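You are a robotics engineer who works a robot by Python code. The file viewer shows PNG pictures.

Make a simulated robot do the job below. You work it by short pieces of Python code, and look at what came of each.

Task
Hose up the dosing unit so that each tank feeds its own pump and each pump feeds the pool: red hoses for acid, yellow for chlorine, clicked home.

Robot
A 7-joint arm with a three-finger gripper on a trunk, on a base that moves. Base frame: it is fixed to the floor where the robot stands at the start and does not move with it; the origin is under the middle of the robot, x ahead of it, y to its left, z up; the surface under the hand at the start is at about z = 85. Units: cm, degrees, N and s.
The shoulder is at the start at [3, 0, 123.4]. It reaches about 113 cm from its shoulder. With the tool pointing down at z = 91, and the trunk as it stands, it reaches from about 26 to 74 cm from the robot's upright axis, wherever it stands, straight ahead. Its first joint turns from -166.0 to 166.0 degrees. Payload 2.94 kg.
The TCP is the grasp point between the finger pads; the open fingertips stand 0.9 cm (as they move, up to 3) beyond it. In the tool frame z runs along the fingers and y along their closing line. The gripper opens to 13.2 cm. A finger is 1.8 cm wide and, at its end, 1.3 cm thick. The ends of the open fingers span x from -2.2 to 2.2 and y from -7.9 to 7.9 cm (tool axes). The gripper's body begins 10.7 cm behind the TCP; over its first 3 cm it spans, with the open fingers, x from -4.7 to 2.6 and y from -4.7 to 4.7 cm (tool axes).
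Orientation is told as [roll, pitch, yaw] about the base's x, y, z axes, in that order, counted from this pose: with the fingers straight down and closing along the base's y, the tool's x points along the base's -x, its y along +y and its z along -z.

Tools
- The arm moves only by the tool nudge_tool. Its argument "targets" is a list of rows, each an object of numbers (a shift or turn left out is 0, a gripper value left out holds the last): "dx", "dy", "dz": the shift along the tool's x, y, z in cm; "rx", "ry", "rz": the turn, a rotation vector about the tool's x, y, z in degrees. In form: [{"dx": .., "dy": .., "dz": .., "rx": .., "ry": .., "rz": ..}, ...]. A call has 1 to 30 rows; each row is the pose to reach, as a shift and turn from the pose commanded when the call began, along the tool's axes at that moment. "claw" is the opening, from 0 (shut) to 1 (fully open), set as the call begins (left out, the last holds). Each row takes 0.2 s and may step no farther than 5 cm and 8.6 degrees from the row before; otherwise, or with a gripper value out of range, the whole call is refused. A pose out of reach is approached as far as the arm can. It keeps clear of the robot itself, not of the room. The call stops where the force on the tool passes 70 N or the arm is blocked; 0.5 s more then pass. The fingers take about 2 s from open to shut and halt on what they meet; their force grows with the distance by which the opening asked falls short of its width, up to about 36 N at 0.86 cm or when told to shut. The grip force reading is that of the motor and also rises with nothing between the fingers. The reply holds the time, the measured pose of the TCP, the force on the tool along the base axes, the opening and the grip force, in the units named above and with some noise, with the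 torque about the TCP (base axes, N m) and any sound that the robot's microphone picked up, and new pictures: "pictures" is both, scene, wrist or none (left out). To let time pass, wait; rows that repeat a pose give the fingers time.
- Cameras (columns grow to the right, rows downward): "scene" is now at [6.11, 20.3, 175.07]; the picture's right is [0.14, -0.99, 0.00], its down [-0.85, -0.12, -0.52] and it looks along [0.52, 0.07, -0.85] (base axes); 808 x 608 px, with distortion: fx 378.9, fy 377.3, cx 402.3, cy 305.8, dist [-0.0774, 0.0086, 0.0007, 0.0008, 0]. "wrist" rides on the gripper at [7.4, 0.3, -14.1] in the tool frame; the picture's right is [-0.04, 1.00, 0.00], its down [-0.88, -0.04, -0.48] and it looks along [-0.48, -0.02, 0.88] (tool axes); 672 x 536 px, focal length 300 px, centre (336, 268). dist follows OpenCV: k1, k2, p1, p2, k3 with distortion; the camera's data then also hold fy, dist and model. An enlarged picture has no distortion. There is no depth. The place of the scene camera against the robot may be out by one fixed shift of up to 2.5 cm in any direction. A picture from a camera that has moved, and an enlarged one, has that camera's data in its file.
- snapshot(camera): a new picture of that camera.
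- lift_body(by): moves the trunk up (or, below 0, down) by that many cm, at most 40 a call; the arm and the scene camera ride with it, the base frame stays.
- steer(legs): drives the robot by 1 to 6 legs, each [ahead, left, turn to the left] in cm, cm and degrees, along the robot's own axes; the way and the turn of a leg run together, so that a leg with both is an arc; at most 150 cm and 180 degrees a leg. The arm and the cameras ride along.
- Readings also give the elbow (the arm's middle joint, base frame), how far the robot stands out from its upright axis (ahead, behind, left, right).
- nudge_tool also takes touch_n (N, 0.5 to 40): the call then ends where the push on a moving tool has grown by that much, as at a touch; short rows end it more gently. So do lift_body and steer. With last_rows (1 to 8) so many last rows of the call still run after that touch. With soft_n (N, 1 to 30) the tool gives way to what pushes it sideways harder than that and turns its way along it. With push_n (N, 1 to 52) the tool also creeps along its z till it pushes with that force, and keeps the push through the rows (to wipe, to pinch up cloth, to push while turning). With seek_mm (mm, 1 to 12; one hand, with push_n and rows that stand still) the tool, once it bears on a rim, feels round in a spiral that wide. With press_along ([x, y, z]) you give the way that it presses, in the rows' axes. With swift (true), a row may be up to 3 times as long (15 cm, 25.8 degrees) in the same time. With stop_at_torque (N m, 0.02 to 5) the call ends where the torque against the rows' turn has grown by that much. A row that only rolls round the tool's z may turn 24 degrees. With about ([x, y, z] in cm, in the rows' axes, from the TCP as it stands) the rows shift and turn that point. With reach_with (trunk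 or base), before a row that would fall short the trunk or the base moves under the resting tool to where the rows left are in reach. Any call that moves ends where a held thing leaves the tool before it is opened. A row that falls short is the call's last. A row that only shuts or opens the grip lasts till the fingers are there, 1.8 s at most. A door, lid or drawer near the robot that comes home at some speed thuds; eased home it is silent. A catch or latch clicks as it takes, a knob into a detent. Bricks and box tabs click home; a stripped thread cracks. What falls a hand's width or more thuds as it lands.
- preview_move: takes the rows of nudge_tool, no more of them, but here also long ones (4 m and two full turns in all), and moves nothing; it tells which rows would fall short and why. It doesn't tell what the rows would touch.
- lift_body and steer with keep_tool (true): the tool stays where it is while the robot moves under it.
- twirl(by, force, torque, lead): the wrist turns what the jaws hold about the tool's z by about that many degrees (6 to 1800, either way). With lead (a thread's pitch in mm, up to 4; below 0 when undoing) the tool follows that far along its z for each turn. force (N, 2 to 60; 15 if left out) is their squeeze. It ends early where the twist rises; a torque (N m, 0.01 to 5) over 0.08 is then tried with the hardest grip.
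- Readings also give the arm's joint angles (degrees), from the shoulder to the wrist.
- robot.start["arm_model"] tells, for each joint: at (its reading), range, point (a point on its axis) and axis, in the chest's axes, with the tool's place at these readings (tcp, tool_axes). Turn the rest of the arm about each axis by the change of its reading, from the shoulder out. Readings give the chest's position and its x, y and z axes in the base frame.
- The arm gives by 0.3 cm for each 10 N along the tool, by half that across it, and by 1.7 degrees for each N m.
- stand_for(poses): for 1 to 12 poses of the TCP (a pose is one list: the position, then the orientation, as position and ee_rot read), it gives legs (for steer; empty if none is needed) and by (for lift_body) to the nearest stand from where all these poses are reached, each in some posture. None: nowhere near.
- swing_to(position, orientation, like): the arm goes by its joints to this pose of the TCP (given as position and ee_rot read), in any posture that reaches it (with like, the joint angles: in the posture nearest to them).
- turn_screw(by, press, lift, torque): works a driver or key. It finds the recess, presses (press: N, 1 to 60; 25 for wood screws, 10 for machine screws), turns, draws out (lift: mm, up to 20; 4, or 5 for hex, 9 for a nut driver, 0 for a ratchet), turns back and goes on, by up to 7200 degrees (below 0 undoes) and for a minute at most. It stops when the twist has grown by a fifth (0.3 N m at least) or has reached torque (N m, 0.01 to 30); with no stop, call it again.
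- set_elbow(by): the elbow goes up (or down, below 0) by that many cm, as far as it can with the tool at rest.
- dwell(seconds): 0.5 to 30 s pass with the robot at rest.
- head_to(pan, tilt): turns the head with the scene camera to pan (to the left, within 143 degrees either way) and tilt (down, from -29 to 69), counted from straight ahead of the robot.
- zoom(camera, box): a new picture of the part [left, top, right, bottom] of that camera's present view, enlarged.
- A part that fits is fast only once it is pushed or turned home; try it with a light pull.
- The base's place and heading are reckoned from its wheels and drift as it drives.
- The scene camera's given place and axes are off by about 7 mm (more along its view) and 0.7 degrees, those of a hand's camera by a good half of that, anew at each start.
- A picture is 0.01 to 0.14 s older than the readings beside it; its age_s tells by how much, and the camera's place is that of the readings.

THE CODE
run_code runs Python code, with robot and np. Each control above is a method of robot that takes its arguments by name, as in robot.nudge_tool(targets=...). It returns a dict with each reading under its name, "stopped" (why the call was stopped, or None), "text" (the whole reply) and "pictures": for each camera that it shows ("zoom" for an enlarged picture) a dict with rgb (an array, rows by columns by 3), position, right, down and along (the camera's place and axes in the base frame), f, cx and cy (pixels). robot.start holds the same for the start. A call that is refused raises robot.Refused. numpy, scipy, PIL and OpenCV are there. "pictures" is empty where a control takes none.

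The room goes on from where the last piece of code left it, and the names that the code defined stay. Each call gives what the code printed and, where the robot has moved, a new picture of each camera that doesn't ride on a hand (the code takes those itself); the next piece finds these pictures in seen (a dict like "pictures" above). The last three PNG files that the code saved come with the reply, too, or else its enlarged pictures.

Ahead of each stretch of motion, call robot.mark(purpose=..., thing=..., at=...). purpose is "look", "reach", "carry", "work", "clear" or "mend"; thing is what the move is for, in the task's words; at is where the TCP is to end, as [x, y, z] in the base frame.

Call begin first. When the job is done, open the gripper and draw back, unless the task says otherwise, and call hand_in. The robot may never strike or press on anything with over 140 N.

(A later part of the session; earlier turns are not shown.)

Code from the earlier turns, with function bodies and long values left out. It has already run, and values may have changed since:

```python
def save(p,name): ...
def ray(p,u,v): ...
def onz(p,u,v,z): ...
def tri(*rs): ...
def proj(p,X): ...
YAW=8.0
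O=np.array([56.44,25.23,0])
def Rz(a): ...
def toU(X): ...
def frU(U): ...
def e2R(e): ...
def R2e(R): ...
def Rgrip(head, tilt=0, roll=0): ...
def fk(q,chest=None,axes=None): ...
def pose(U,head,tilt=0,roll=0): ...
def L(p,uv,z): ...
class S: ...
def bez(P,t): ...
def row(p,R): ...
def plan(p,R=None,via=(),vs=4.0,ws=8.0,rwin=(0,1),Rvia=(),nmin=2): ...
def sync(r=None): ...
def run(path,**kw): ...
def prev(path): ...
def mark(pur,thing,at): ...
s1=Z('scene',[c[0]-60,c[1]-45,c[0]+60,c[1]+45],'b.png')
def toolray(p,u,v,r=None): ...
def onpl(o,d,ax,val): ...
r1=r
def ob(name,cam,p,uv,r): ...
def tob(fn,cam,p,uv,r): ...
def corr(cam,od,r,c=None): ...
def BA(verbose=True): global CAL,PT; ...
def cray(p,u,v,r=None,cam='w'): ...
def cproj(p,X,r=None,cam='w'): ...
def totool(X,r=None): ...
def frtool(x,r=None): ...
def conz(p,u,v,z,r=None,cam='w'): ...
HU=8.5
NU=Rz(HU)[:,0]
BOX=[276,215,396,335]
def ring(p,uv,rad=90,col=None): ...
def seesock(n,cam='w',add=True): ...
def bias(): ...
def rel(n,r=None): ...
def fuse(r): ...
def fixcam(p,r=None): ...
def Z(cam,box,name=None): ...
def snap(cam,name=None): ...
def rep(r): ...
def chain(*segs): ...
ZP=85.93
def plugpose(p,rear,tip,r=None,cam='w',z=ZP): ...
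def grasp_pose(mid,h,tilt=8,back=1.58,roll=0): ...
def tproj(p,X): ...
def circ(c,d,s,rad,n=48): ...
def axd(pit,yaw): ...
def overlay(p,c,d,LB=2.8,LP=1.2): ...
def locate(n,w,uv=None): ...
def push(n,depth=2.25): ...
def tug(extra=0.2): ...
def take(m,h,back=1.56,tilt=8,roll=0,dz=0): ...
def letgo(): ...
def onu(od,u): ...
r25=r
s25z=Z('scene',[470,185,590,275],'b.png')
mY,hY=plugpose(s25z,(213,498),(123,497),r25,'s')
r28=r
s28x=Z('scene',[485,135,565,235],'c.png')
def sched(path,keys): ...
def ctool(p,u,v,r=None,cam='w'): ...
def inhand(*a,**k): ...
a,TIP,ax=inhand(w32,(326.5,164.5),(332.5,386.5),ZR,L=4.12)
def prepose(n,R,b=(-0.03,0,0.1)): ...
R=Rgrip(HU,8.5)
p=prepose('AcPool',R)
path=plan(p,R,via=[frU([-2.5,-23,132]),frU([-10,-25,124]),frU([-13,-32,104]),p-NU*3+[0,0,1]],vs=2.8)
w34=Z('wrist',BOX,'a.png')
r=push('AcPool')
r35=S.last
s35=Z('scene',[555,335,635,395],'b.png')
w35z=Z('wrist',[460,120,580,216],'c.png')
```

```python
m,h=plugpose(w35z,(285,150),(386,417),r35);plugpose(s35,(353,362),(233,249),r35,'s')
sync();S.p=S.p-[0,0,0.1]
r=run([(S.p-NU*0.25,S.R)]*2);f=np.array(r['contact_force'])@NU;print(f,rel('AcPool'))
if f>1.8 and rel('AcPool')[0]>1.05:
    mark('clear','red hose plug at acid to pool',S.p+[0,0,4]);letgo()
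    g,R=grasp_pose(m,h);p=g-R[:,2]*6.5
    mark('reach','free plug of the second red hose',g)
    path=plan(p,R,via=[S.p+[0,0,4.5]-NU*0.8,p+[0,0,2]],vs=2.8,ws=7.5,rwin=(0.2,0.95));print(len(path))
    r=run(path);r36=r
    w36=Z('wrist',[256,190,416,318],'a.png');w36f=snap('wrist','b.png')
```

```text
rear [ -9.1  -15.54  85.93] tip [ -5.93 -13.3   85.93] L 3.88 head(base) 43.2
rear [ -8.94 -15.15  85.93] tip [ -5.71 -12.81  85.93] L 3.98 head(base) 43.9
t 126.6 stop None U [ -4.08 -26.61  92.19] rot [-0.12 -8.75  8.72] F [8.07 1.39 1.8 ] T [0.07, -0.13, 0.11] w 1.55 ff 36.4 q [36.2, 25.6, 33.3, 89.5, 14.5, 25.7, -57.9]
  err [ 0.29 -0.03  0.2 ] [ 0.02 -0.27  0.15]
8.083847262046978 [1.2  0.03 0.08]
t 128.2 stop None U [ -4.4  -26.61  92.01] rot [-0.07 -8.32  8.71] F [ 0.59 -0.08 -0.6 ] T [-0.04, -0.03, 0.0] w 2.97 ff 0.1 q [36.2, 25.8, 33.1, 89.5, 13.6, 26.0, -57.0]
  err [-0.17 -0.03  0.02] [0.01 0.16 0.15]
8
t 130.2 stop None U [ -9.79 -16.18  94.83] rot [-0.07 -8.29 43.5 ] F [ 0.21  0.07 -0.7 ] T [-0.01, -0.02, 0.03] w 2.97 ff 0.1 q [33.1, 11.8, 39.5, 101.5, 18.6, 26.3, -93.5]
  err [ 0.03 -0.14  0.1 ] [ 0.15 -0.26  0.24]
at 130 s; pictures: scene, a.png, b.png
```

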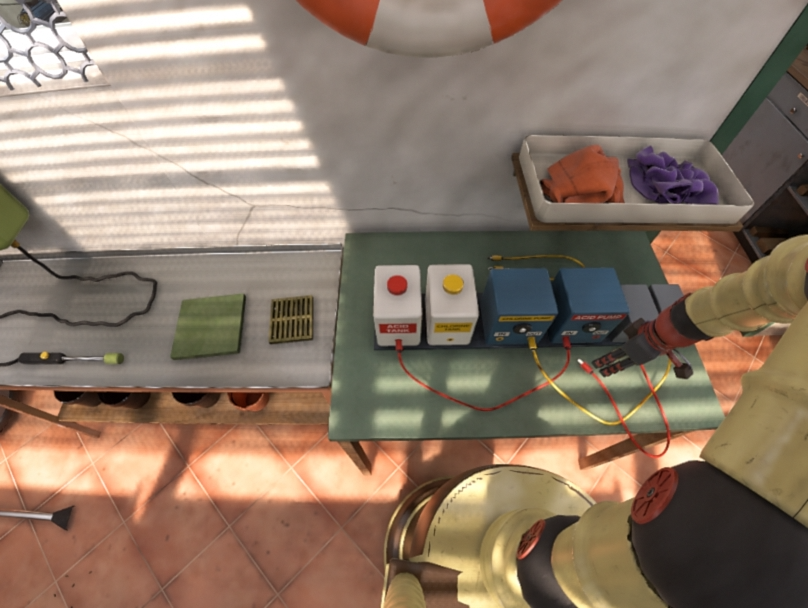

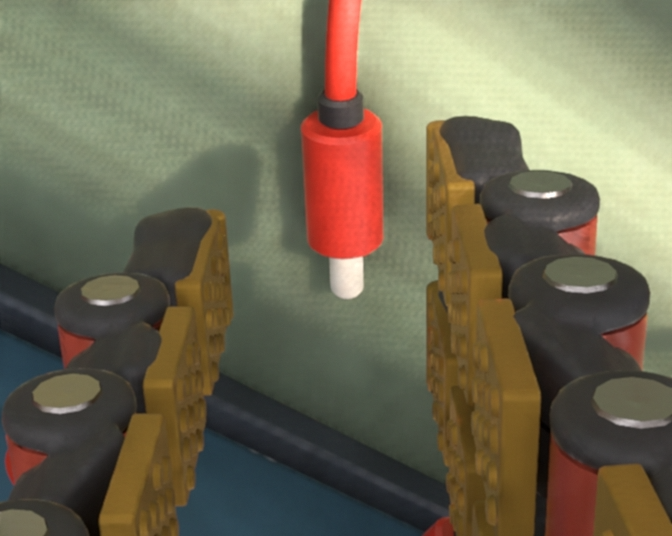

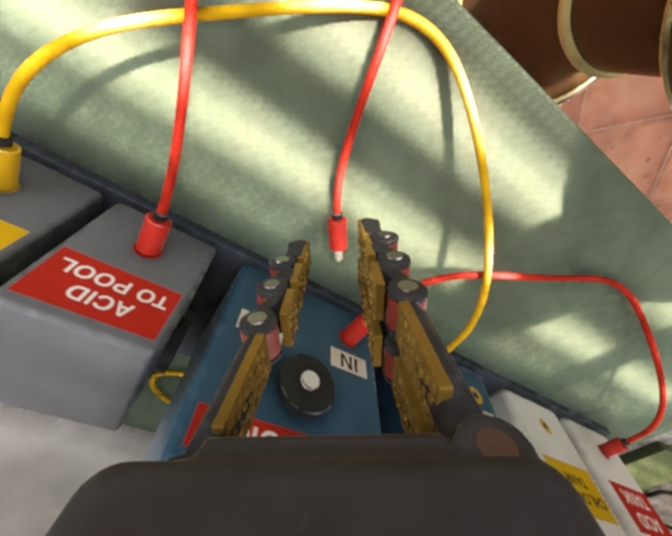

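```python
m,h=plugpose(w36,(342,122),(347,291),r36);assert np.linalg.norm(m-S.p)<12
r=take(m,h,dz=0.06);r37=r
w37=Z('wrist',BOX,'a.png')
```

```text
rear [ -8.97 -15.37  85.93] tip [ -5.7  -13.05  85.93] L 4.02 head(base) 43.3
t 132.0 stop None U [ -9.02 -15.31  88.31] rot [ 0.01 -8.31 43.45] F [ 0.63  0.92 -0.3 ] T [0.01, 0.0, 0.01] w 2.97 ff 0.1 q [31.7, 17.5, 44.0, 97.2, 23.7, 20.5, -97.5]
  err [-0.12 -0.14  0.14] [ 0.22 -0.22  0.12]
t 133.4 stop None U [ -8.99 -15.34  88.21] rot [ 0.01 -8.21 43.46] F [0.38 0.55 0.5 ] T [-0.02, -0.02, 0.01] w 1.54 ff 36.0 q [31.6, 17.6, 44.0, 97.1, 23.6, 20.6, -97.4]
{'mean force': [-0.05, 0.14, 0.16]}
  err [-0.09 -0.18  0.04] [ 0.15 -0.15  0.13]
at 133 s; pictures: scene, a.png
```

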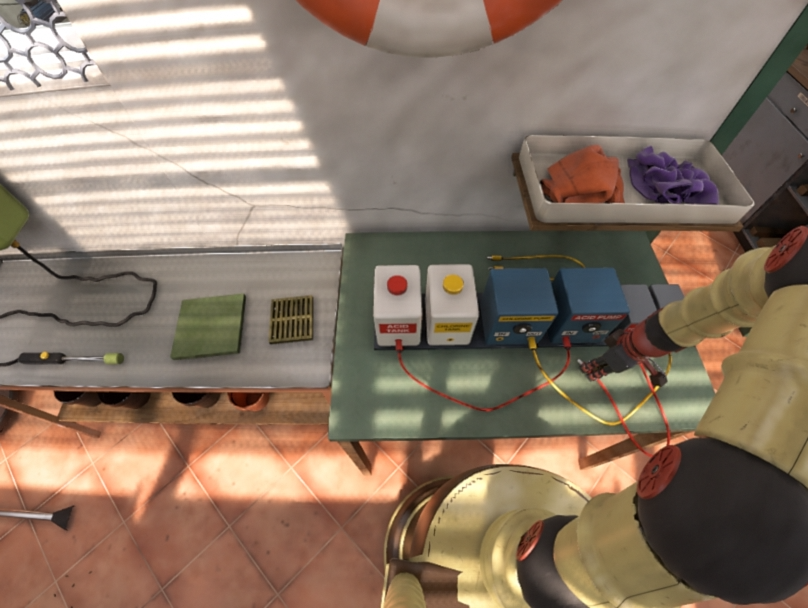

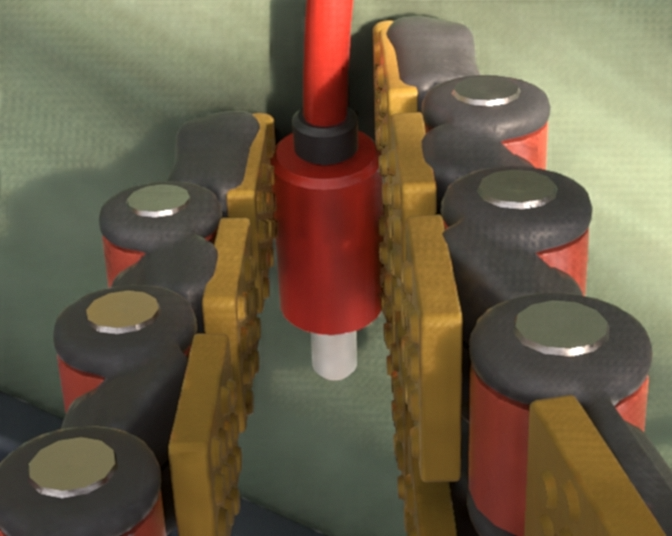

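```python
ZR=totool(conz(w37,325.5,154,ZP+0.15,r37),r37)[2]+0.04
a,TIP,ax=inhand(w37,(325.5,154),(334.5,367.5),ZR,L=4.12)
tl=np.degrees(np.arcsin(ax[2]))+0.6;assert 6<tl<15
R=Rgrip(HU,tl,12);p=prepose('AcOut',R,b=(0.03,-0.05,0.1))
mark('carry','red hose plug to acid pump OUT',p+NU*2.4)
path=plan(p,R,via=[S.p+[0,0,4]],vs=1.5,ws=6.5,rwin=(0.1,0.95));print(len(path))
r=run(path);r38=r
w38=Z('wrist',BOX,'a.png');w38f=snap('wrist','b.png')
print(cproj(w38,PT['AcOut']),cproj(w38,frtool(TIP)),rel('AcOut'))
```

```text
rear [ 0.57 -0.02  2.11] tip [-3.47 -0.03  2.93] tilt needed 11.5 yaw -0.2
9
t 135.6 stop None U [ -6.53 -17.76  92.  ] rot [ 12.5  -12.04   6.01] F [-0.68  0.2  -0.8 ] T [-0.01, 0.01, 0.02] w 1.54 ff 35.8 q [36.6, 19.8, 38.8, 94.7, 35.1, 31.2, -75.0]
  err [-0.2  -0.19  0.05] [ 0.25 -0.19  0.11]
[344.38 420.37] [334.5 367.5] [-1.22 -0.12 -0.04]
at 136 s; pictures: scene, a.png, b.png
```

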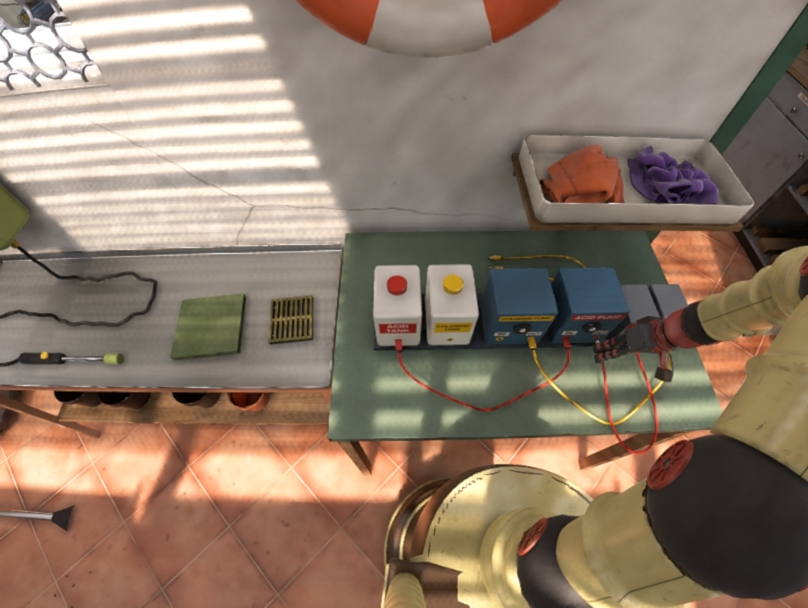

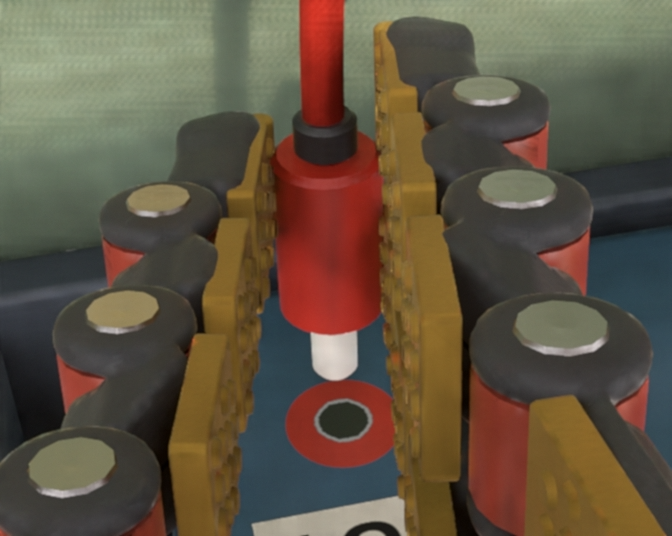

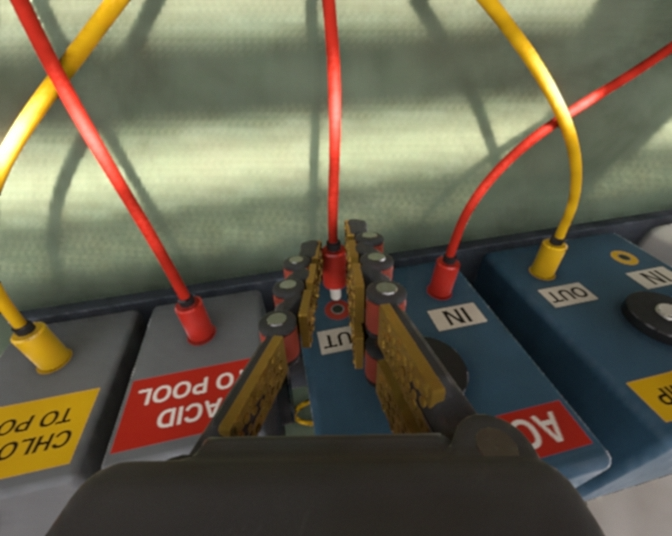

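```python
locate('AcOut',w38,(343,420))
assert np.linalg.norm(rel('AcOut'))<1.6
mark('work','red hose plug into acid pump OUT',S.p+NU*2.5)
r=push('AcOut',2.12)
if 'heard' in r and not r['stopped']: f=tug(0.22);print(rel('AcOut'))
w39=Z('wrist',BOX,'a.png');r39=S.last
```

```text
AcOut seen [343 420] moved by [-0.01 -0.02  0.  ]
rel [-1.2  -0.1  -0.04]
t 138.7 stop stopped in row 12: the force on the tool changed by as much as was asked; the commanded pose now lies on the row's line, as far along as the tool got U [ -4.15 -17.57  92.16] rot [ 12.4  -11.09   6.1 ] F [-6.4  -1.73  3.7 ] T [0.0, 0.14, 0.09] w 1.54 ff 36.4 q [34.3, 22.1, 36.9, 92.4, 32.2, 32.3, -69.7]
{'heard': 'snap', 'stopped in row 12': "the force on the tool changed by as much as was asked; the commanded pose now lies on the row's line, as far along as the tool got"}
  err [-1.15 -0.12  0.17] [0.05 0.74 0.17]
time: 138.7
position: [54.79, 7.27, 92.21]
ee_rot: [12.4, -11.0, 6.1]
contact_force: [-6.1, -2.6, 3.7]
ft_torque: [0.0, 0.14, 0.09]
gripper_width: 1.54
finger_force: 36.4
joint angles: [34.3, 22.1, 36.9, 92.4, 32.2, 32.3, -69.7]
elbow: [30.78, 14.46, 152.4]
joints allow a turn about the tool's z of: [250.0, -110.0]
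trunk travel left (down, up): [-30.2, 23.8]
robot x, y, heading: [3.26, 31.15, 0.0]
stands out: [54.5, 27.0, 27.9, 36.3]
chest position: [3.67, 30.94, 123.69]
chest axes: [[1.0, -0.0028, -0.0029], [0.0028, 1.0, 0.0017], [0.0029, -0.0017, 1.0]]
head pan, tilt: [7.8, 58.5]
heard: snap
stopped in row 12: the force on the tool changed by as much as was asked; the commanded pose now lies on the row's line, as far along as the tool got
rel [1.14 0.08 0.06]
at 139 s; pictures: scene, a.png
```

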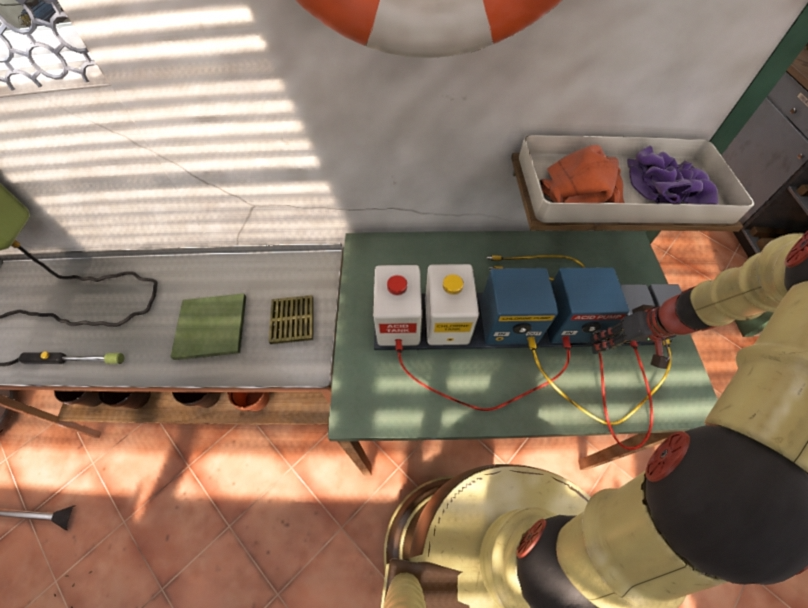

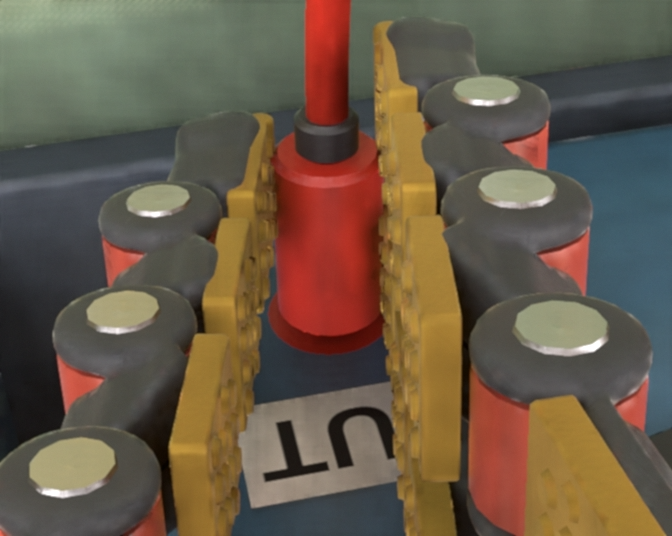

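```python
S.R=R;S.p=np.array(S.last['position'])+NU*0.3-[0,0,0.1]
r=run([(S.p-NU*x,S.R) for x in (0.25,0.47,0.47)]);f=np.array(r['contact_force'])@NU;print(f,rel('AcOut'))
print('bracket foot',onu(cray(s28x,343,258,r28,'s'),37.3))
if f>1.8 and rel('AcOut')[0]>1.05:
    mark('clear','red hose plug at acid pump OUT',S.p+[0,0,4]);run([(S.p+NU*0.15,S.R)],claw=0.215)
    mark('reach','far plug of the rear yellow hose',frU([27.5,4.5,88.3]))
    p=frU([3,14,111]);R=Rgrip(HU+10,8)
    path=plan(p,R,via=[S.p-S.R[:,2]*14,frU([-9,-16,116]),frU([-5,4,112])],vs=4.3,ws=7.5,rwin=(0.15,1));print(np.array([toU(x[0]) for x in path]))
    r=run(path);r40=r
    w40=snap('wrist','a.png');w40z=Z('wrist',[0,300,260,500],'b.png');s40=Z('scene',[400,100,620,290],'c.png')
```

```text
t 139.3 stop None U [ -4.11 -17.55  92.13] rot [ 12.37 -12.26   6.05] F [7.59 0.85 0.4 ] T [0.11, -0.13, 0.03] w 1.54 ff 35.8 q [34.8, 21.2, 37.9, 92.8, 34.6, 31.7, -72.7]
  err [0.21 0.02 0.07] [ 0.15 -0.43  0.12]
7.599555270024446 [1.22 0.1  0.11]
bracket foot [ 37.3    2.4  108.61]
t 140.3 stop None U [ -4.28 -17.5   91.96] rot [ 12.52 -11.76   6.1 ] F [-0.06  0.31 -0.8 ] T [-0.03, 0.01, -0.06] w 2.85 ff 0.1 q [34.7, 21.5, 37.7, 92.7, 33.9, 31.9, -71.8]
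  err [-0.11  0.07 -0.09] [0.24 0.09 0.2 ]
[[ -4.53 -17.88  93.7 ]
 [ -5.22 -18.24  97.03]
 [ -6.02 -18.01 101.22]
 [ -6.61 -16.65 105.21]
 [ -6.79 -13.94 108.47]
 [ -6.46 -10.26 110.58]
 [ -5.71  -6.2  111.69]
 [ -4.64  -2.09 112.12]
 [ -3.31   1.98 112.13]
 [ -1.72   5.93 111.88]
 [  0.18   9.74 111.48]
 [  1.98  12.63 111.15]
 [  3.    14.   111.  ]]
t 143.9 stop None U [  2.95  13.94 111.19] rot [ 0.09 -7.93 18.46] F [-0.25 -0.37  0.1 ] T [-0.03, 0.0, 0.0] w 2.85 ff 0.0 q [-8.5, 1.4, 27.5, 105.1, 2.4, 38.0, -12.0]
  err [-0.05 -0.06  0.19] [ 0.06  0.1  -0.03]
at 144 s; pictures: scene, a.png, b.png, c.png
```

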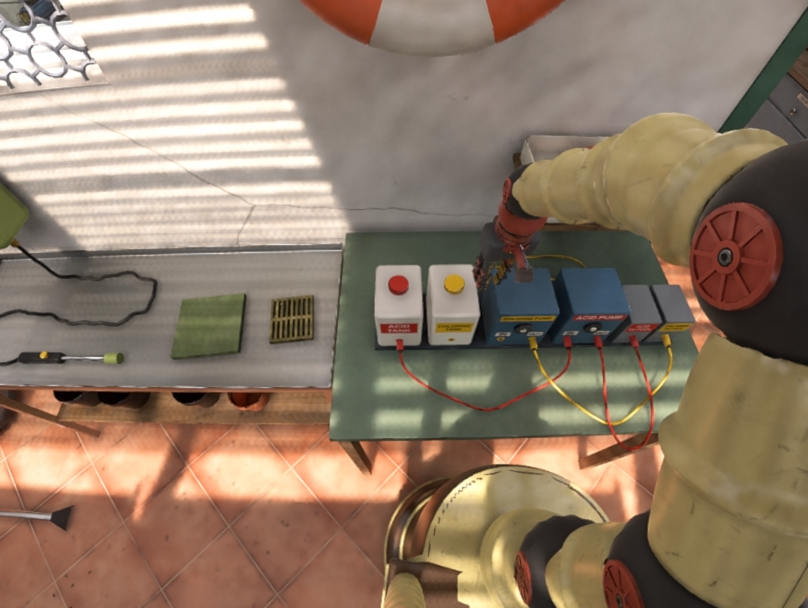

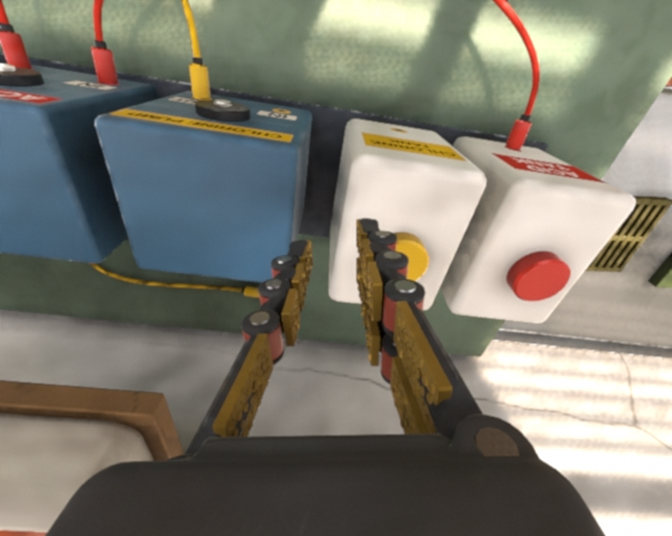

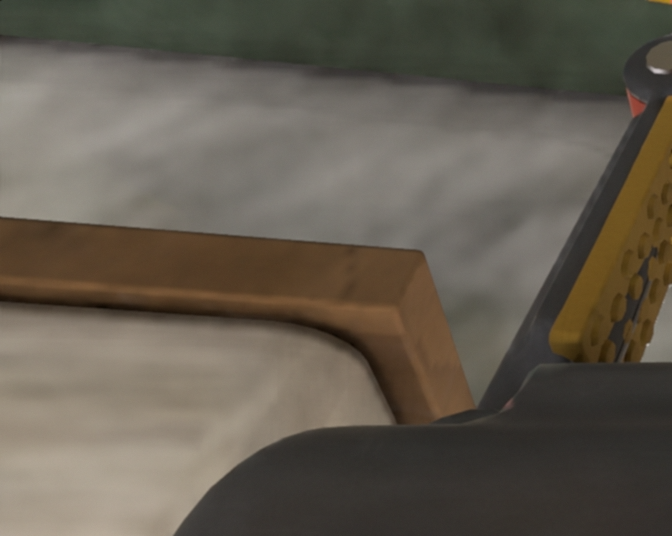

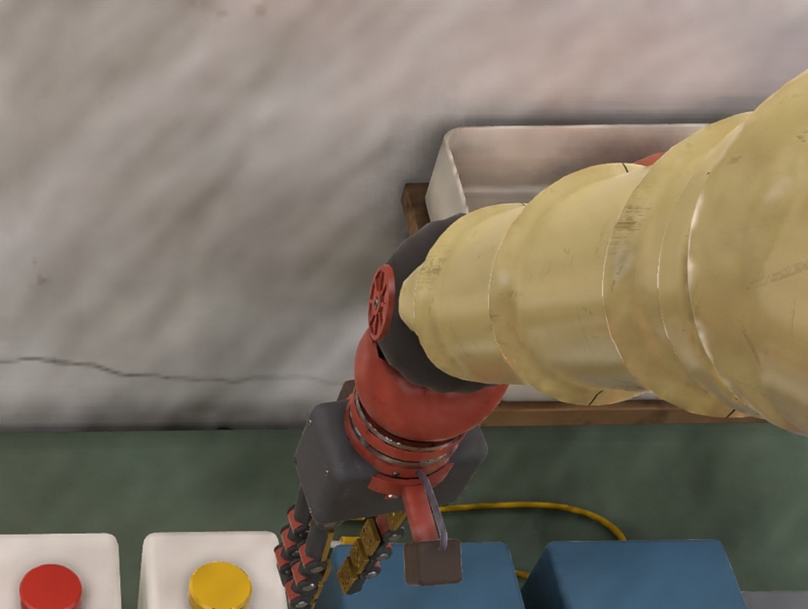

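```python
P,Rt=fk(r40['joint angles'],r40['chest position'],r40['chest axes']);P=P+(r40['position']-P[-1])
print([cproj(s40,x,r40,'s') for x in P[3:]])
def segdist(od,A,B):
    o,d=od;e=(B-A)/np.linalg.norm(B-A);n=np.cross(d,e);n/=np.linalg.norm(n)
    sol=np.linalg.lstsq(np.c_[d,-e],A-o,rcond=None)[0];return round(abs((A-o)@n),2),round(sol[1],1)
print('forearm',[segdist(cray(s40,*uv,r40,'s'),P[5],P[4]) for uv in [(500,204),(500,383),(610,163),(580,405),(745,112),(725,417),(800,75),(795,432)]])
print('hand',[segdist(cray(s40,*uv,r40,'s'),P[7],P[5]) for uv in [(355,370),(503,395),(346,410),(378,335),(400,245)]])
o,d=cray(s40,380,302,r40,'s');print('cap',np.linalg.norm(np.cross(P[5]-o,d)))
print('cam block',[ (lambda X:totool(X,r1))(onpl(*cray(s1,*uv,r1,'s'),0,44.2)) for uv in [(43,80),(100,137),(80,33),(145,110)]])
X,e=tri(cray(s25z,415,315,r25,'s'),cray(w40z,424,251,r40));print('shelf bottom corner',toU(X),e)
X,e=tri(cray(s25z,426,283,r25,'s'),cray(w40z,397,312,r40));print('shelf top corner',toU(X),e)
```

```text
[array([1521.71,  503.07]), array([877.95, 253.25]), array([464.75, 303.08]), array([419.19, 392.95]), array([331.02, 567.23])]
forearm [(np.float64(3.78), np.float64(6.6)), (np.float64(3.51), np.float64(6.0)), (np.float64(3.91), np.float64(16.3)), (np.float64(4.09), np.float64(14.2)), (np.float64(4.02), np.float64(23.9)), (np.float64(4.01), np.float64(23.4)), (np.float64(4.41), np.float64(26.4)), (np.float64(4.22), np.float64(26.8))]
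hand [(np.float64(3.57), np.float64(19.8)), (np.float64(3.72), np.float64(22.5)), (np.float64(3.19), np.float64(16.4)), (np.float64(3.16), np.float64(22.8)), (np.float64(3.82), np.float64(28.9))]
cap 3.867188399337033
cam block [array([  9.02,  -0.12, -16.77]), array([  8.01,  -0.34, -13.5 ]), array([  7.25,  -0.34, -19.46]), array([  6.22,  -0.58, -15.25])]
shelf bottom corner [ 14.63   3.29 112.28] [0.03, 0.03]
shelf top corner [ 14.36   3.5  114.12] [0.04, 0.04]
at 144 s; pictures: none, as the robot has not moved
```

```python
BOXES={'shelf':([14.4,-50,112.2],[39,3.5,114.1]),'tray':([15.5,-49,114],[39,2.5,120.3]),'wall':([37.8,-60,0],[60,150,250]),'tanks':([-1.5,15,85],[13.3,39,102.2]),
 'cap1':([4,18,102],[9,23,103.7]),'cap2':([4,31,102],[9,36,103.7]),'pumps':([-1.4,-20,85],[11.8,11.2,102.2]),'ring':([27.5,-5,139],[39,62,215]),'bracket':([30,0,108],[39,2.6,112.3])}
def grid(lo,hi,n=4): return np.array(np.meshgrid(*[np.linspace(a,b,n) for a,b in zip(lo,hi)])).reshape(3,-1).T
HP=[(grid([5.5,-1.7,-18.5],[10.3,2.3,-13]),0,'cam'),(grid([-2.7,-4.8,-17],[2.7,4.8,-10.7]),0,'body'),(grid([-4.8,-2,-16],[-2.6,2,-10.7]),0,'motor'),(grid([-2.3,-3.5,-10],[2.3,3.5,2.9]),0,'fingers'),
    (np.array([[0,0,-z] for z in np.arange(17,28,1.)]),4.0,'wrist')]
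def clear(path):
    best={}
    for i,(p,R) in enumerate(path):
        for Pn,rad,nm in HP:
            U=(Pn@R.T+p-O)@Rz(YAW)
            for b,(lo,hi) in BOXES.items():
                d=np.linalg.norm(np.maximum(0,np.maximum(np.array(lo)-U,U-np.array(hi))),axis=1).min()-rad
                if b not in best or d<best[b][0]: best[b]=(round(float(d),1),nm,i)
    print({k:v for k,v in best.items() if v[0]<8});return min(v[0] for v in best.values())
R=Rgrip(hY,-13);p=frU([27.5,12.5,91])
path=plan(p,R,via=[frU([22,20,114]),frU([28,19,106]),frU([27.5,16,94])],vs=3.6,ws=8,rwin=(0,0.6))
c=clear(path);gY,_=grasp_pose(mY,hY,-13,0.66);clear([(gY,R)]);print(toU(gY),len(path))
t=robot.preview_move(targets=[row(*x) for x in path+[(gY,R)]])['text'];print(t)
if c>2.5 and 'every row' in t:
    r=run(path,claw=0.245);r41=r
    w41f=snap('wrist','b.png');c=cproj(w41f,mY);w41=Z('wrist',[c[0]-80,c[1]-64,c[0]+80,c[1]+64],'a.png');s41=Z('scene',[420,140,600,285],'c.png')
```

```text
{'shelf': (3.2, 'cam', 15), 'tray': (4.9, 'cam', 15), 'wall': (5.3, 'body', 14), 'tanks': (4.8, 'fingers', 5), 'cap1': (4.5, 'fingers', 3), 'pumps': (5.8, 'fingers', 0), 'ring': (3.1, 'wrist', 7), 'bracket': (3.3, 'cam', 15)}
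{'shelf': (2.3, 'wrist', 0), 'tray': (3.7, 'wrist', 0), 'wall': (5.3, 'body', 0), 'bracket': (0.8, 'cam', 0)}
[27.56  4.44 88.25] 16
every row is in reach
t 148.2 stop None U [27.5  12.59 91.29] rot [-0.14 12.91 96.29] F [-0.52 -0.84 -0.2 ] T [-0.01, -0.03, 0.0] w 3.23 ff 0.1 q [-12.3, 54.1, 17.3, 56.4, -15.8, 54.1, -74.6]
  err [-0.    0.09  0.29] [ 0.11 -0.13 -0.05]
at 148 s; pictures: scene, b.png, a.png, c.png
```

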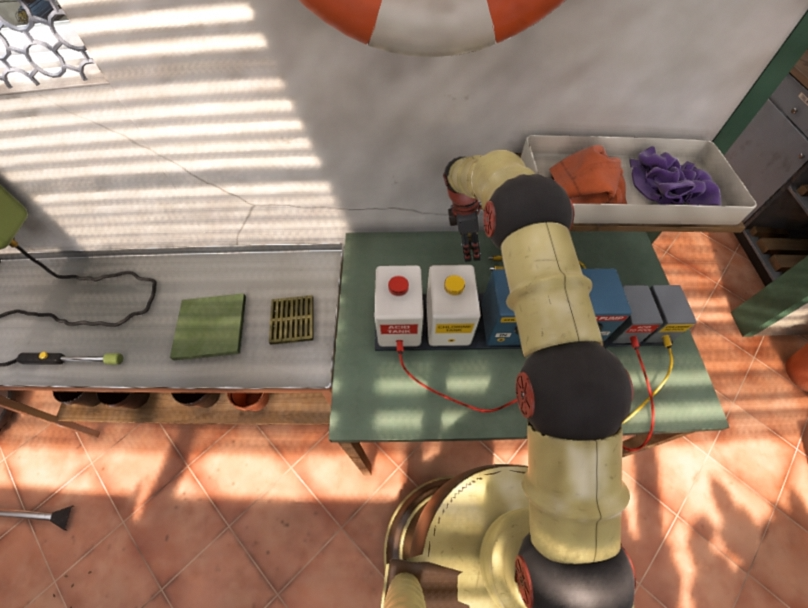

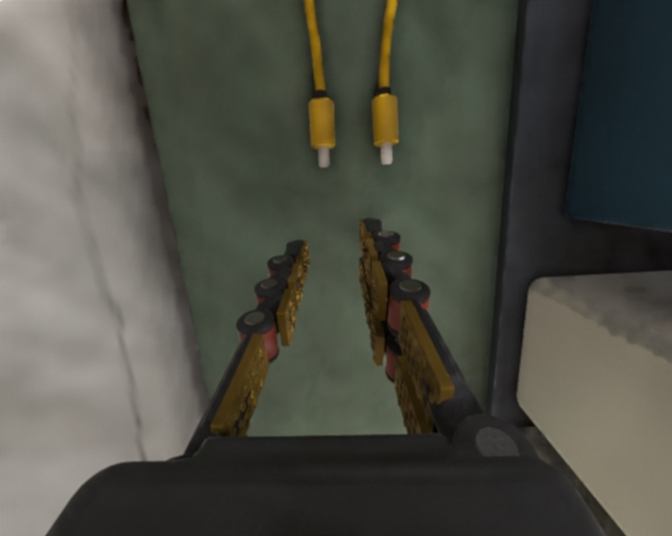

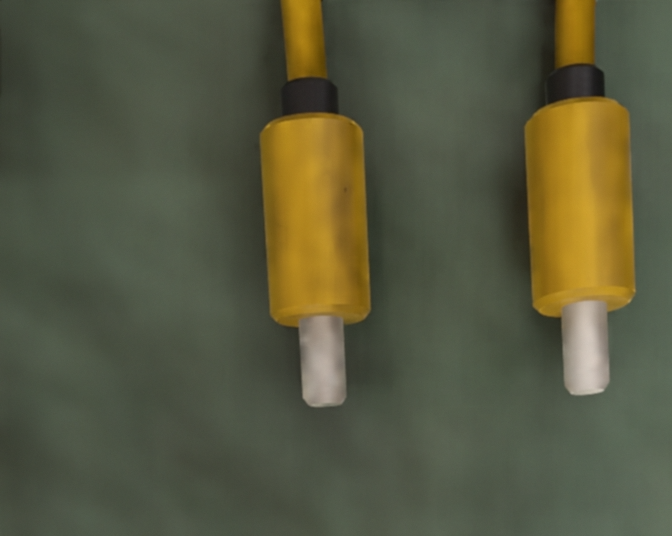

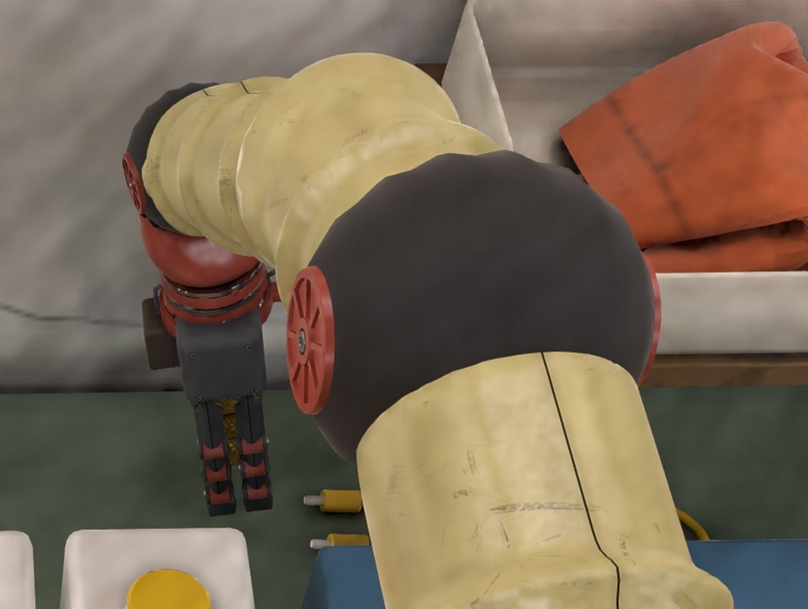

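```python
mY,hY=plugpose(w41,(311,124),(324,402),r41)
g,R=grasp_pose(mY,hY,-13,0.8);g=g+Rz(YAW)@np.array([0.1,-0.05,0]);g[2]=88.36
assert np.linalg.norm(g-S.p)<11
path=plan(g,R,via=[S.p+Rz(YAW)@np.array([0,-2,-2])],vs=0.5);clear(path)
r=run(path,touch_n=9)
if not r['stopped']: r=run([(S.p,S.R)]*2,claw=0.0)
r42=r;w42=Z('wrist',BOX,'a.png')
```

```text
rear [27.82  2.48 85.93] tip [27.9   6.54 85.93] L 4.06 head(base) 96.8
{'shelf': (2.0, 'wrist', 19), 'tray': (3.4, 'wrist', 19), 'wall': (4.9, 'body', 17), 'bracket': (0.4, 'cam', 17)}
t 152.6 stop None U [27.75  4.24 88.56] rot [-0.07 12.76 96.73] F [-0.35  0.35  0.4 ] T [0.0, 0.01, 0.0] w 3.23 ff 0.1 q [-6.1, 56.7, 17.5, 54.9, -16.5, 51.4, -80.5]
  err [-0.21  0.05  0.2 ] [ 0.25 -0.04 -0.07]
t 154.0 stop None U [27.77  4.21 88.56] rot [ 0.01 12.83 96.74] F [ 0.93  0.17 -0.6 ] T [-0.02, -0.02, 0.01] w 1.54 ff 36.2 q [-6.1, 56.9, 17.4, 54.8, -16.5, 51.5, -80.5]
{'mean force': [0.25, -0.27, -0.05]}
  err [-0.18  0.02  0.2 ] [ 0.16  0.03 -0.08]
at 154 s; pictures: scene, a.png
```

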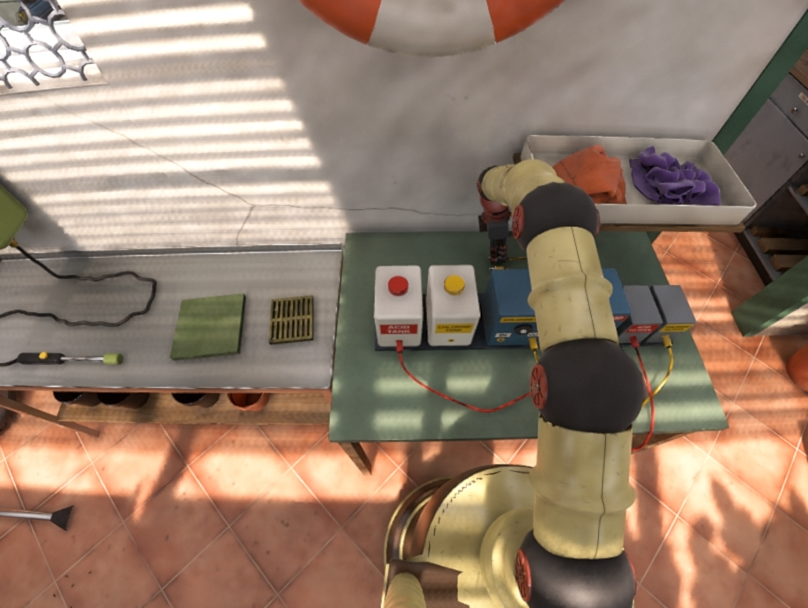

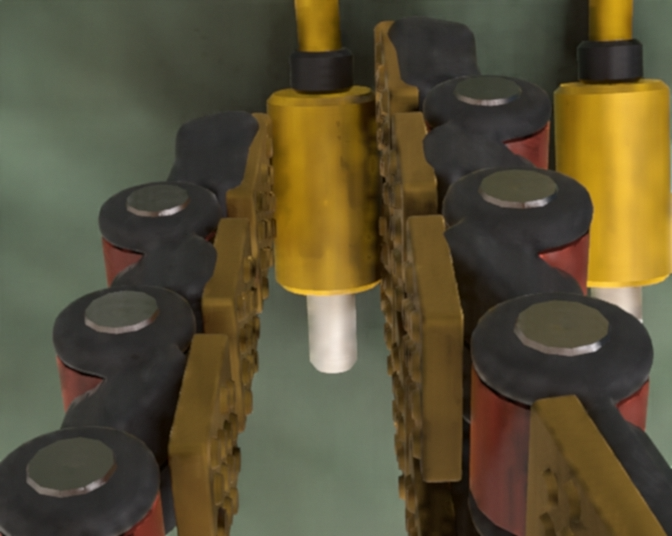

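```python
mt=totool(conz(w42,327,232,ZP,r42),r42)
p=S.p+Rz(YAW)@np.array([0,20,0])
mark('carry','rear yellow hose out from under the shelf',p)
path=plan(p,S.R,via=[S.p+Rz(YAW)@np.array([0,1,0.6]),p+Rz(YAW)@np.array([0,-1,0.6])],vs=2.6)
r=run(path);m=frtool(mt);m[2]=ZP;print(toU(m))
assert r['gripper_width']>1.3 and not r['stopped']
r=run([(S.p,S.R)],claw=0.22)
g,R=grasp_pose(m,hY);mark('reach','far plug of the rear yellow hose',g)
path=plan(g-bias()+[0,0,0.25],R,vs=0.6,ws=7.5);assert clear(path)>3
r=run(path);r43=r
w43=Z('wrist',[256,200,416,328],'a.png');w43f=snap('wrist','b.png')
```

```text
t 156.9 stop None U [27.83 24.32 88.56] rot [ 0.03 12.88 96.78] F [-0.47 -0.44 -0.5 ] T [0.02, 0.03, 0.0] w 1.54 ff 36.2 q [-20.9, 60.4, 15.3, 50.4, -14.8, 57.6, -67.7]
  err [-0.13  0.12  0.2 ] [ 0.11  0.04 -0.04]
[27.89 24.59 85.93]
t 158.7 stop None U [27.8  24.3  88.61] rot [ 0.11 12.95 96.84] F [-0.62 -0.11  1.2 ] T [-0.01, -0.05, 0.02] w 2.94 ff 0.1 q [-20.9, 60.4, 15.3, 50.4, -14.8, 57.7, -67.7]
{'mean force': [0.18, -0.02, 0.13]}
  err [-0.16  0.1   0.25] [ 0.04  0.12 -0.01]
{'wall': (4.9, 'body', 0), 'bracket': (7.7, 'cam', 4)}
t 160.1 stop None U [28.01 22.54 88.46] rot [-0.02 -8.11 96.73] F [-0.13 -0.18  0.8 ] T [0.0, 0.0, 0.0] w 2.94 ff 0.1 q [-12.5, 56.5, 17.7, 54.5, 10.6, 50.5, -91.2]
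  err [ 0.01 -0.03  0.18] [ 0.11 -0.01 -0.1 ]
at 160 s; pictures: scene, a.png, b.png
```

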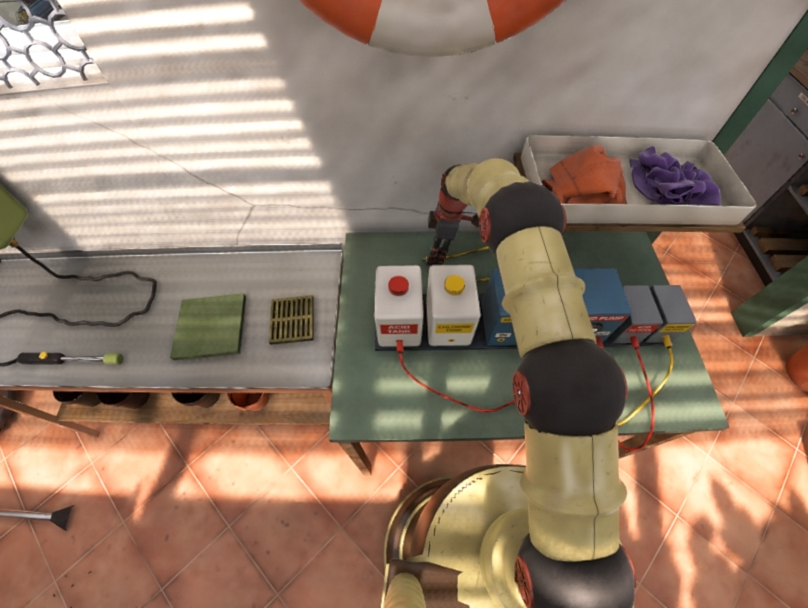

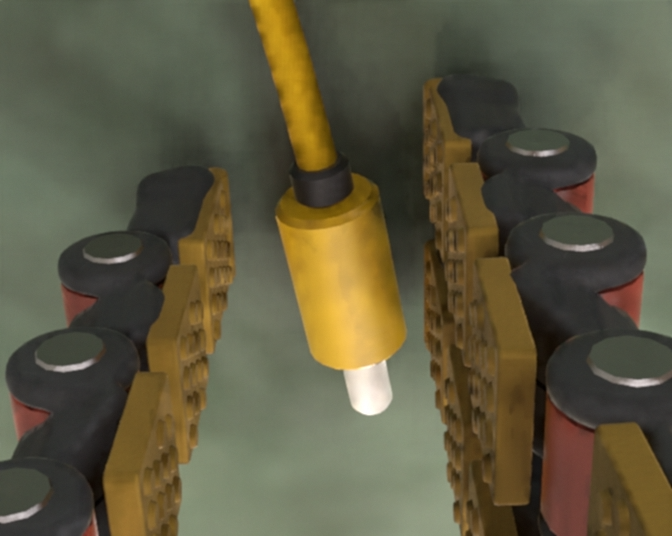

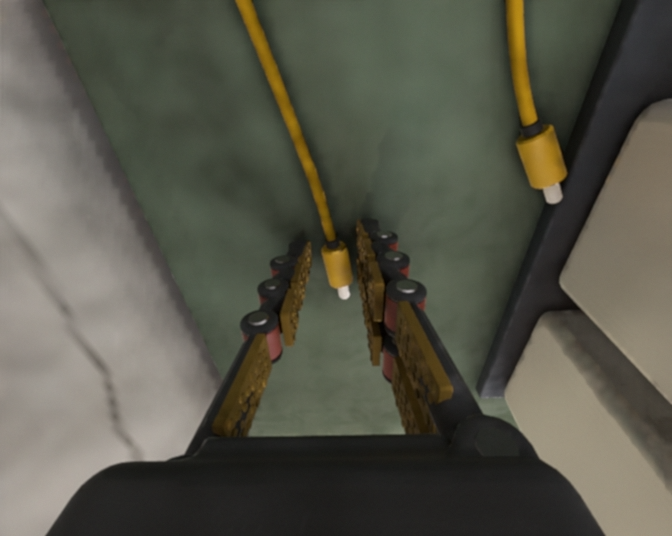

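```python
m,h=plugpose(w43,(327,198),(371,403),r43)
g,R=grasp_pose(m,h,8,1.58);g=g-bias();assert np.linalg.norm(g-S.p)<1.5
r=run(plan(g,R,vs=0.6,ws=7.5)+[(g,R)]*4,claw=0.0)
if r['finger_force']<30: r=run([(g,R)]*2)
r44=r;w44=Z('wrist',BOX,'a.png');hY=h
```

```text
rear [28.02 22.34 85.93] tip [27.52 26.43 85.93] L 4.11 head(base) 105.0
t 161.6 stop None U [27.82 22.5  88.29] rot [ -0.28  -7.95 104.91] F [ 0.69  0.61 -0.4 ] T [-0.01, -0.01, 0.01] w 1.51 ff 35.6 q [-12.5, 57.2, 17.5, 53.6, 10.2, 51.8, -98.9]
{'mean force': [0.01, 0.04, 0.45]}
  err [-0.18 -0.02  0.18] [ 0.02 -0.28 -0.09]
at 162 s; pictures: scene, a.png
```

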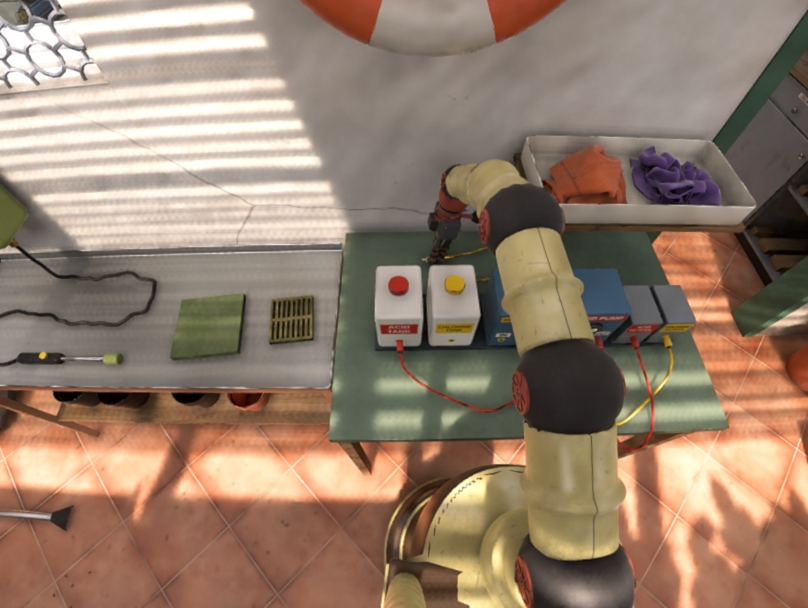

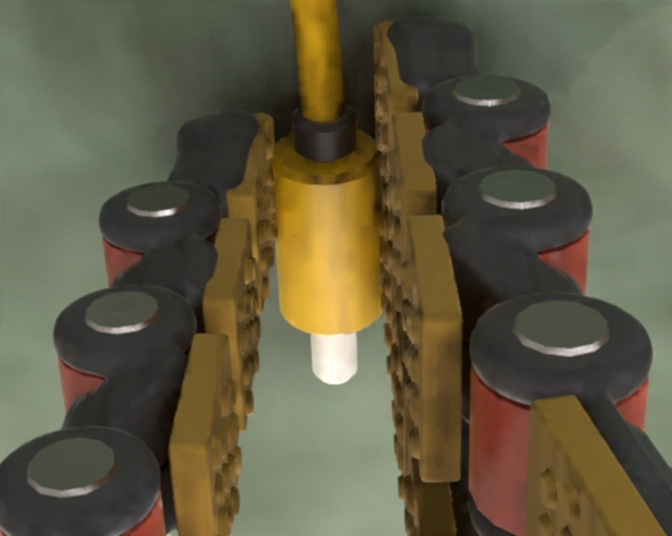

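```python
ZR=totool(conz(w44,326,151,ZP,r44),r44)[2]
a,TIP,ax=inhand(w44,(326,151),(334.5,373.5),ZR,L=4.12)
pe=frU([17.5,27,159.5])
up=plan(pe,S.R,via=[frU([27.5,25,100]),frU([22,29,115]),frU([21,27,150])],vs=3.6)
up=sched(up,[(0,hY,8,0),(0.08,hY,8,0),(0.4,hY,8,-12),(1,hY,8,-22)])
print(len(up),clear(up));print(robot.preview_move(targets=[row(*x) for x in up])['text'])
p0,R0_=S.p,S.R;S.p,S.R=up[-1]
ov=plan(frU([-4,9,146]),S.R,via=[frU([12,26,163]),frU([0,16,164]),frU([-4,9,158])],vs=2.2)
S.p,S.R=p0,R0_
ov=sched(ov,[(0,hY,8,-22),(0.42,55,17,-11),(0.8,HU,11,0),(1,HU,8,0)])
print(len(ov),clear(ov));prev(up[::3]+ov)
for p,R in up[-6:]+ov:
    h=np.degrees(np.arctan2(-R[1,0],-R[0,0]));print(toU(p),toU(p+Rz(h)@np.array([-7.7,2.6,-54.7])))
```

```text
rear [ 0.52 -0.02  2.31] tip [-3.56 -0.04  2.89] tilt needed 8.1 yaw -0.2
{'shelf': (7.6, 'cam', 2), 'wall': (4.5, 'body', 0), 'ring': (2.4, 'fingers', 15), 'bracket': (7.7, 'cam', 0)}
22 2.4
every row is in reach
{'ring': (6.3, 'fingers', 0)}
19 6.3
every row is in reach
[ 20.2   27.29 144.83] [18.91 19.26 90.13]
[ 19.73  27.23 148.36] [18.45 19.2  93.66]
[ 19.2   27.15 151.87] [17.93 19.12 97.17]
[ 18.58  27.07 155.38] [ 17.32  19.04 100.68]
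[ 17.93  27.01 158.14] [ 16.69  18.98 103.44]
[ 17.5  27.  159.5] [ 16.27  18.97 104.8 ]
[ 16.76  26.82 159.93] [ 14.7   18.96 105.23]
[ 15.26  26.24 160.62] [ 12.37  18.65 105.92]
[ 13.39  25.28 161.24] [  9.71  18.03 106.54]
[ 11.57  24.14 161.64] [  7.12  17.34 106.94]
[  9.78  22.9  161.86] [  4.62  16.62 107.16]
[  8.04  21.57 161.91] [  2.22  15.89 107.21]
[  6.35  20.19 161.79] [ -0.06  15.19 107.09]
[  4.72  18.76 161.48] [ -2.21  14.51 106.78]
[  3.16  17.3  160.98] [ -4.24  13.94 106.28]
[  1.69  15.85 160.25] [ -6.06  13.41 105.55]
[  0.34  14.43 159.28] [ -7.65  12.95 104.58]
[ -0.87  13.09 158.04] [ -8.98  12.58 103.34]
[ -1.89  11.88 156.54] [-10.01  12.33 101.84]
[ -2.71  10.85 154.79] [-10.71  12.26 100.09]
[ -3.31  10.04 152.85] [-11.09  12.39  98.15]
[ -3.7    9.47 150.77] [-11.42  12.    96.07]
[ -3.92   9.13 148.62] [-11.64  11.67  93.92]
[ -3.99   9.01 146.88] [-11.71  11.55  92.18]
[ -4.   9. 146.] [-11.72  11.53  91.3 ]
at 162 s; pictures: scene
```

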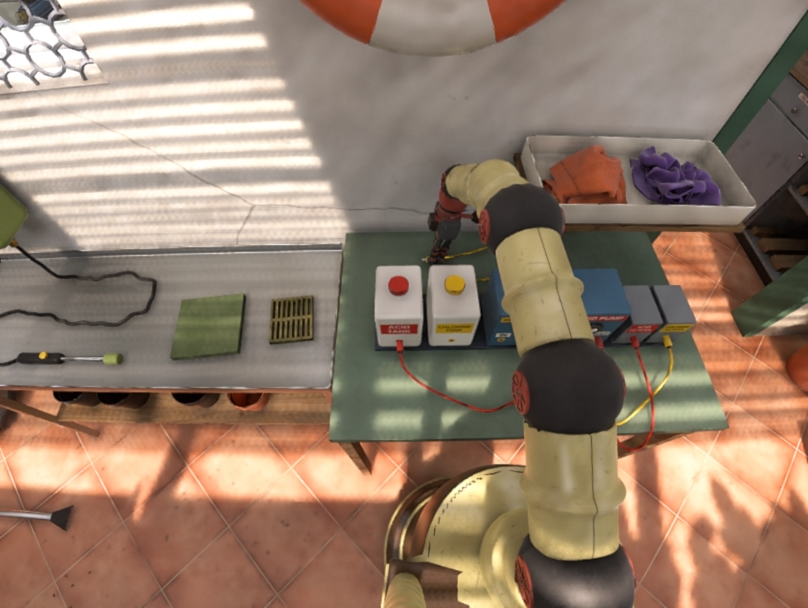

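```python
mark('carry','rear yellow hose over the unit to chlorine pump IN',PT['ClIn']-NU*2.6+[0,0,2.3])
r=run(up);r45=r
w45=snap('wrist','a.png');s45=snap('scene');w45z=Z('wrist',BOX,'b.png')
```

```text
t 166.6 stop None U [ 17.1  26.9 159.7] rot [-22.    -7.37 107.71] F [-0.01 -0.1  -1.2 ] T [0.03, 0.0, -0.01] w 1.57 ff 36.0 q [-17.2, 23.9, -3.5, 44.8, 7.1, 92.5, -87.6]
  err [-0.4 -0.1  0.2] [-0.1   0.17 -0.24]
at 167 s; pictures: scene, a.png, b.png
```

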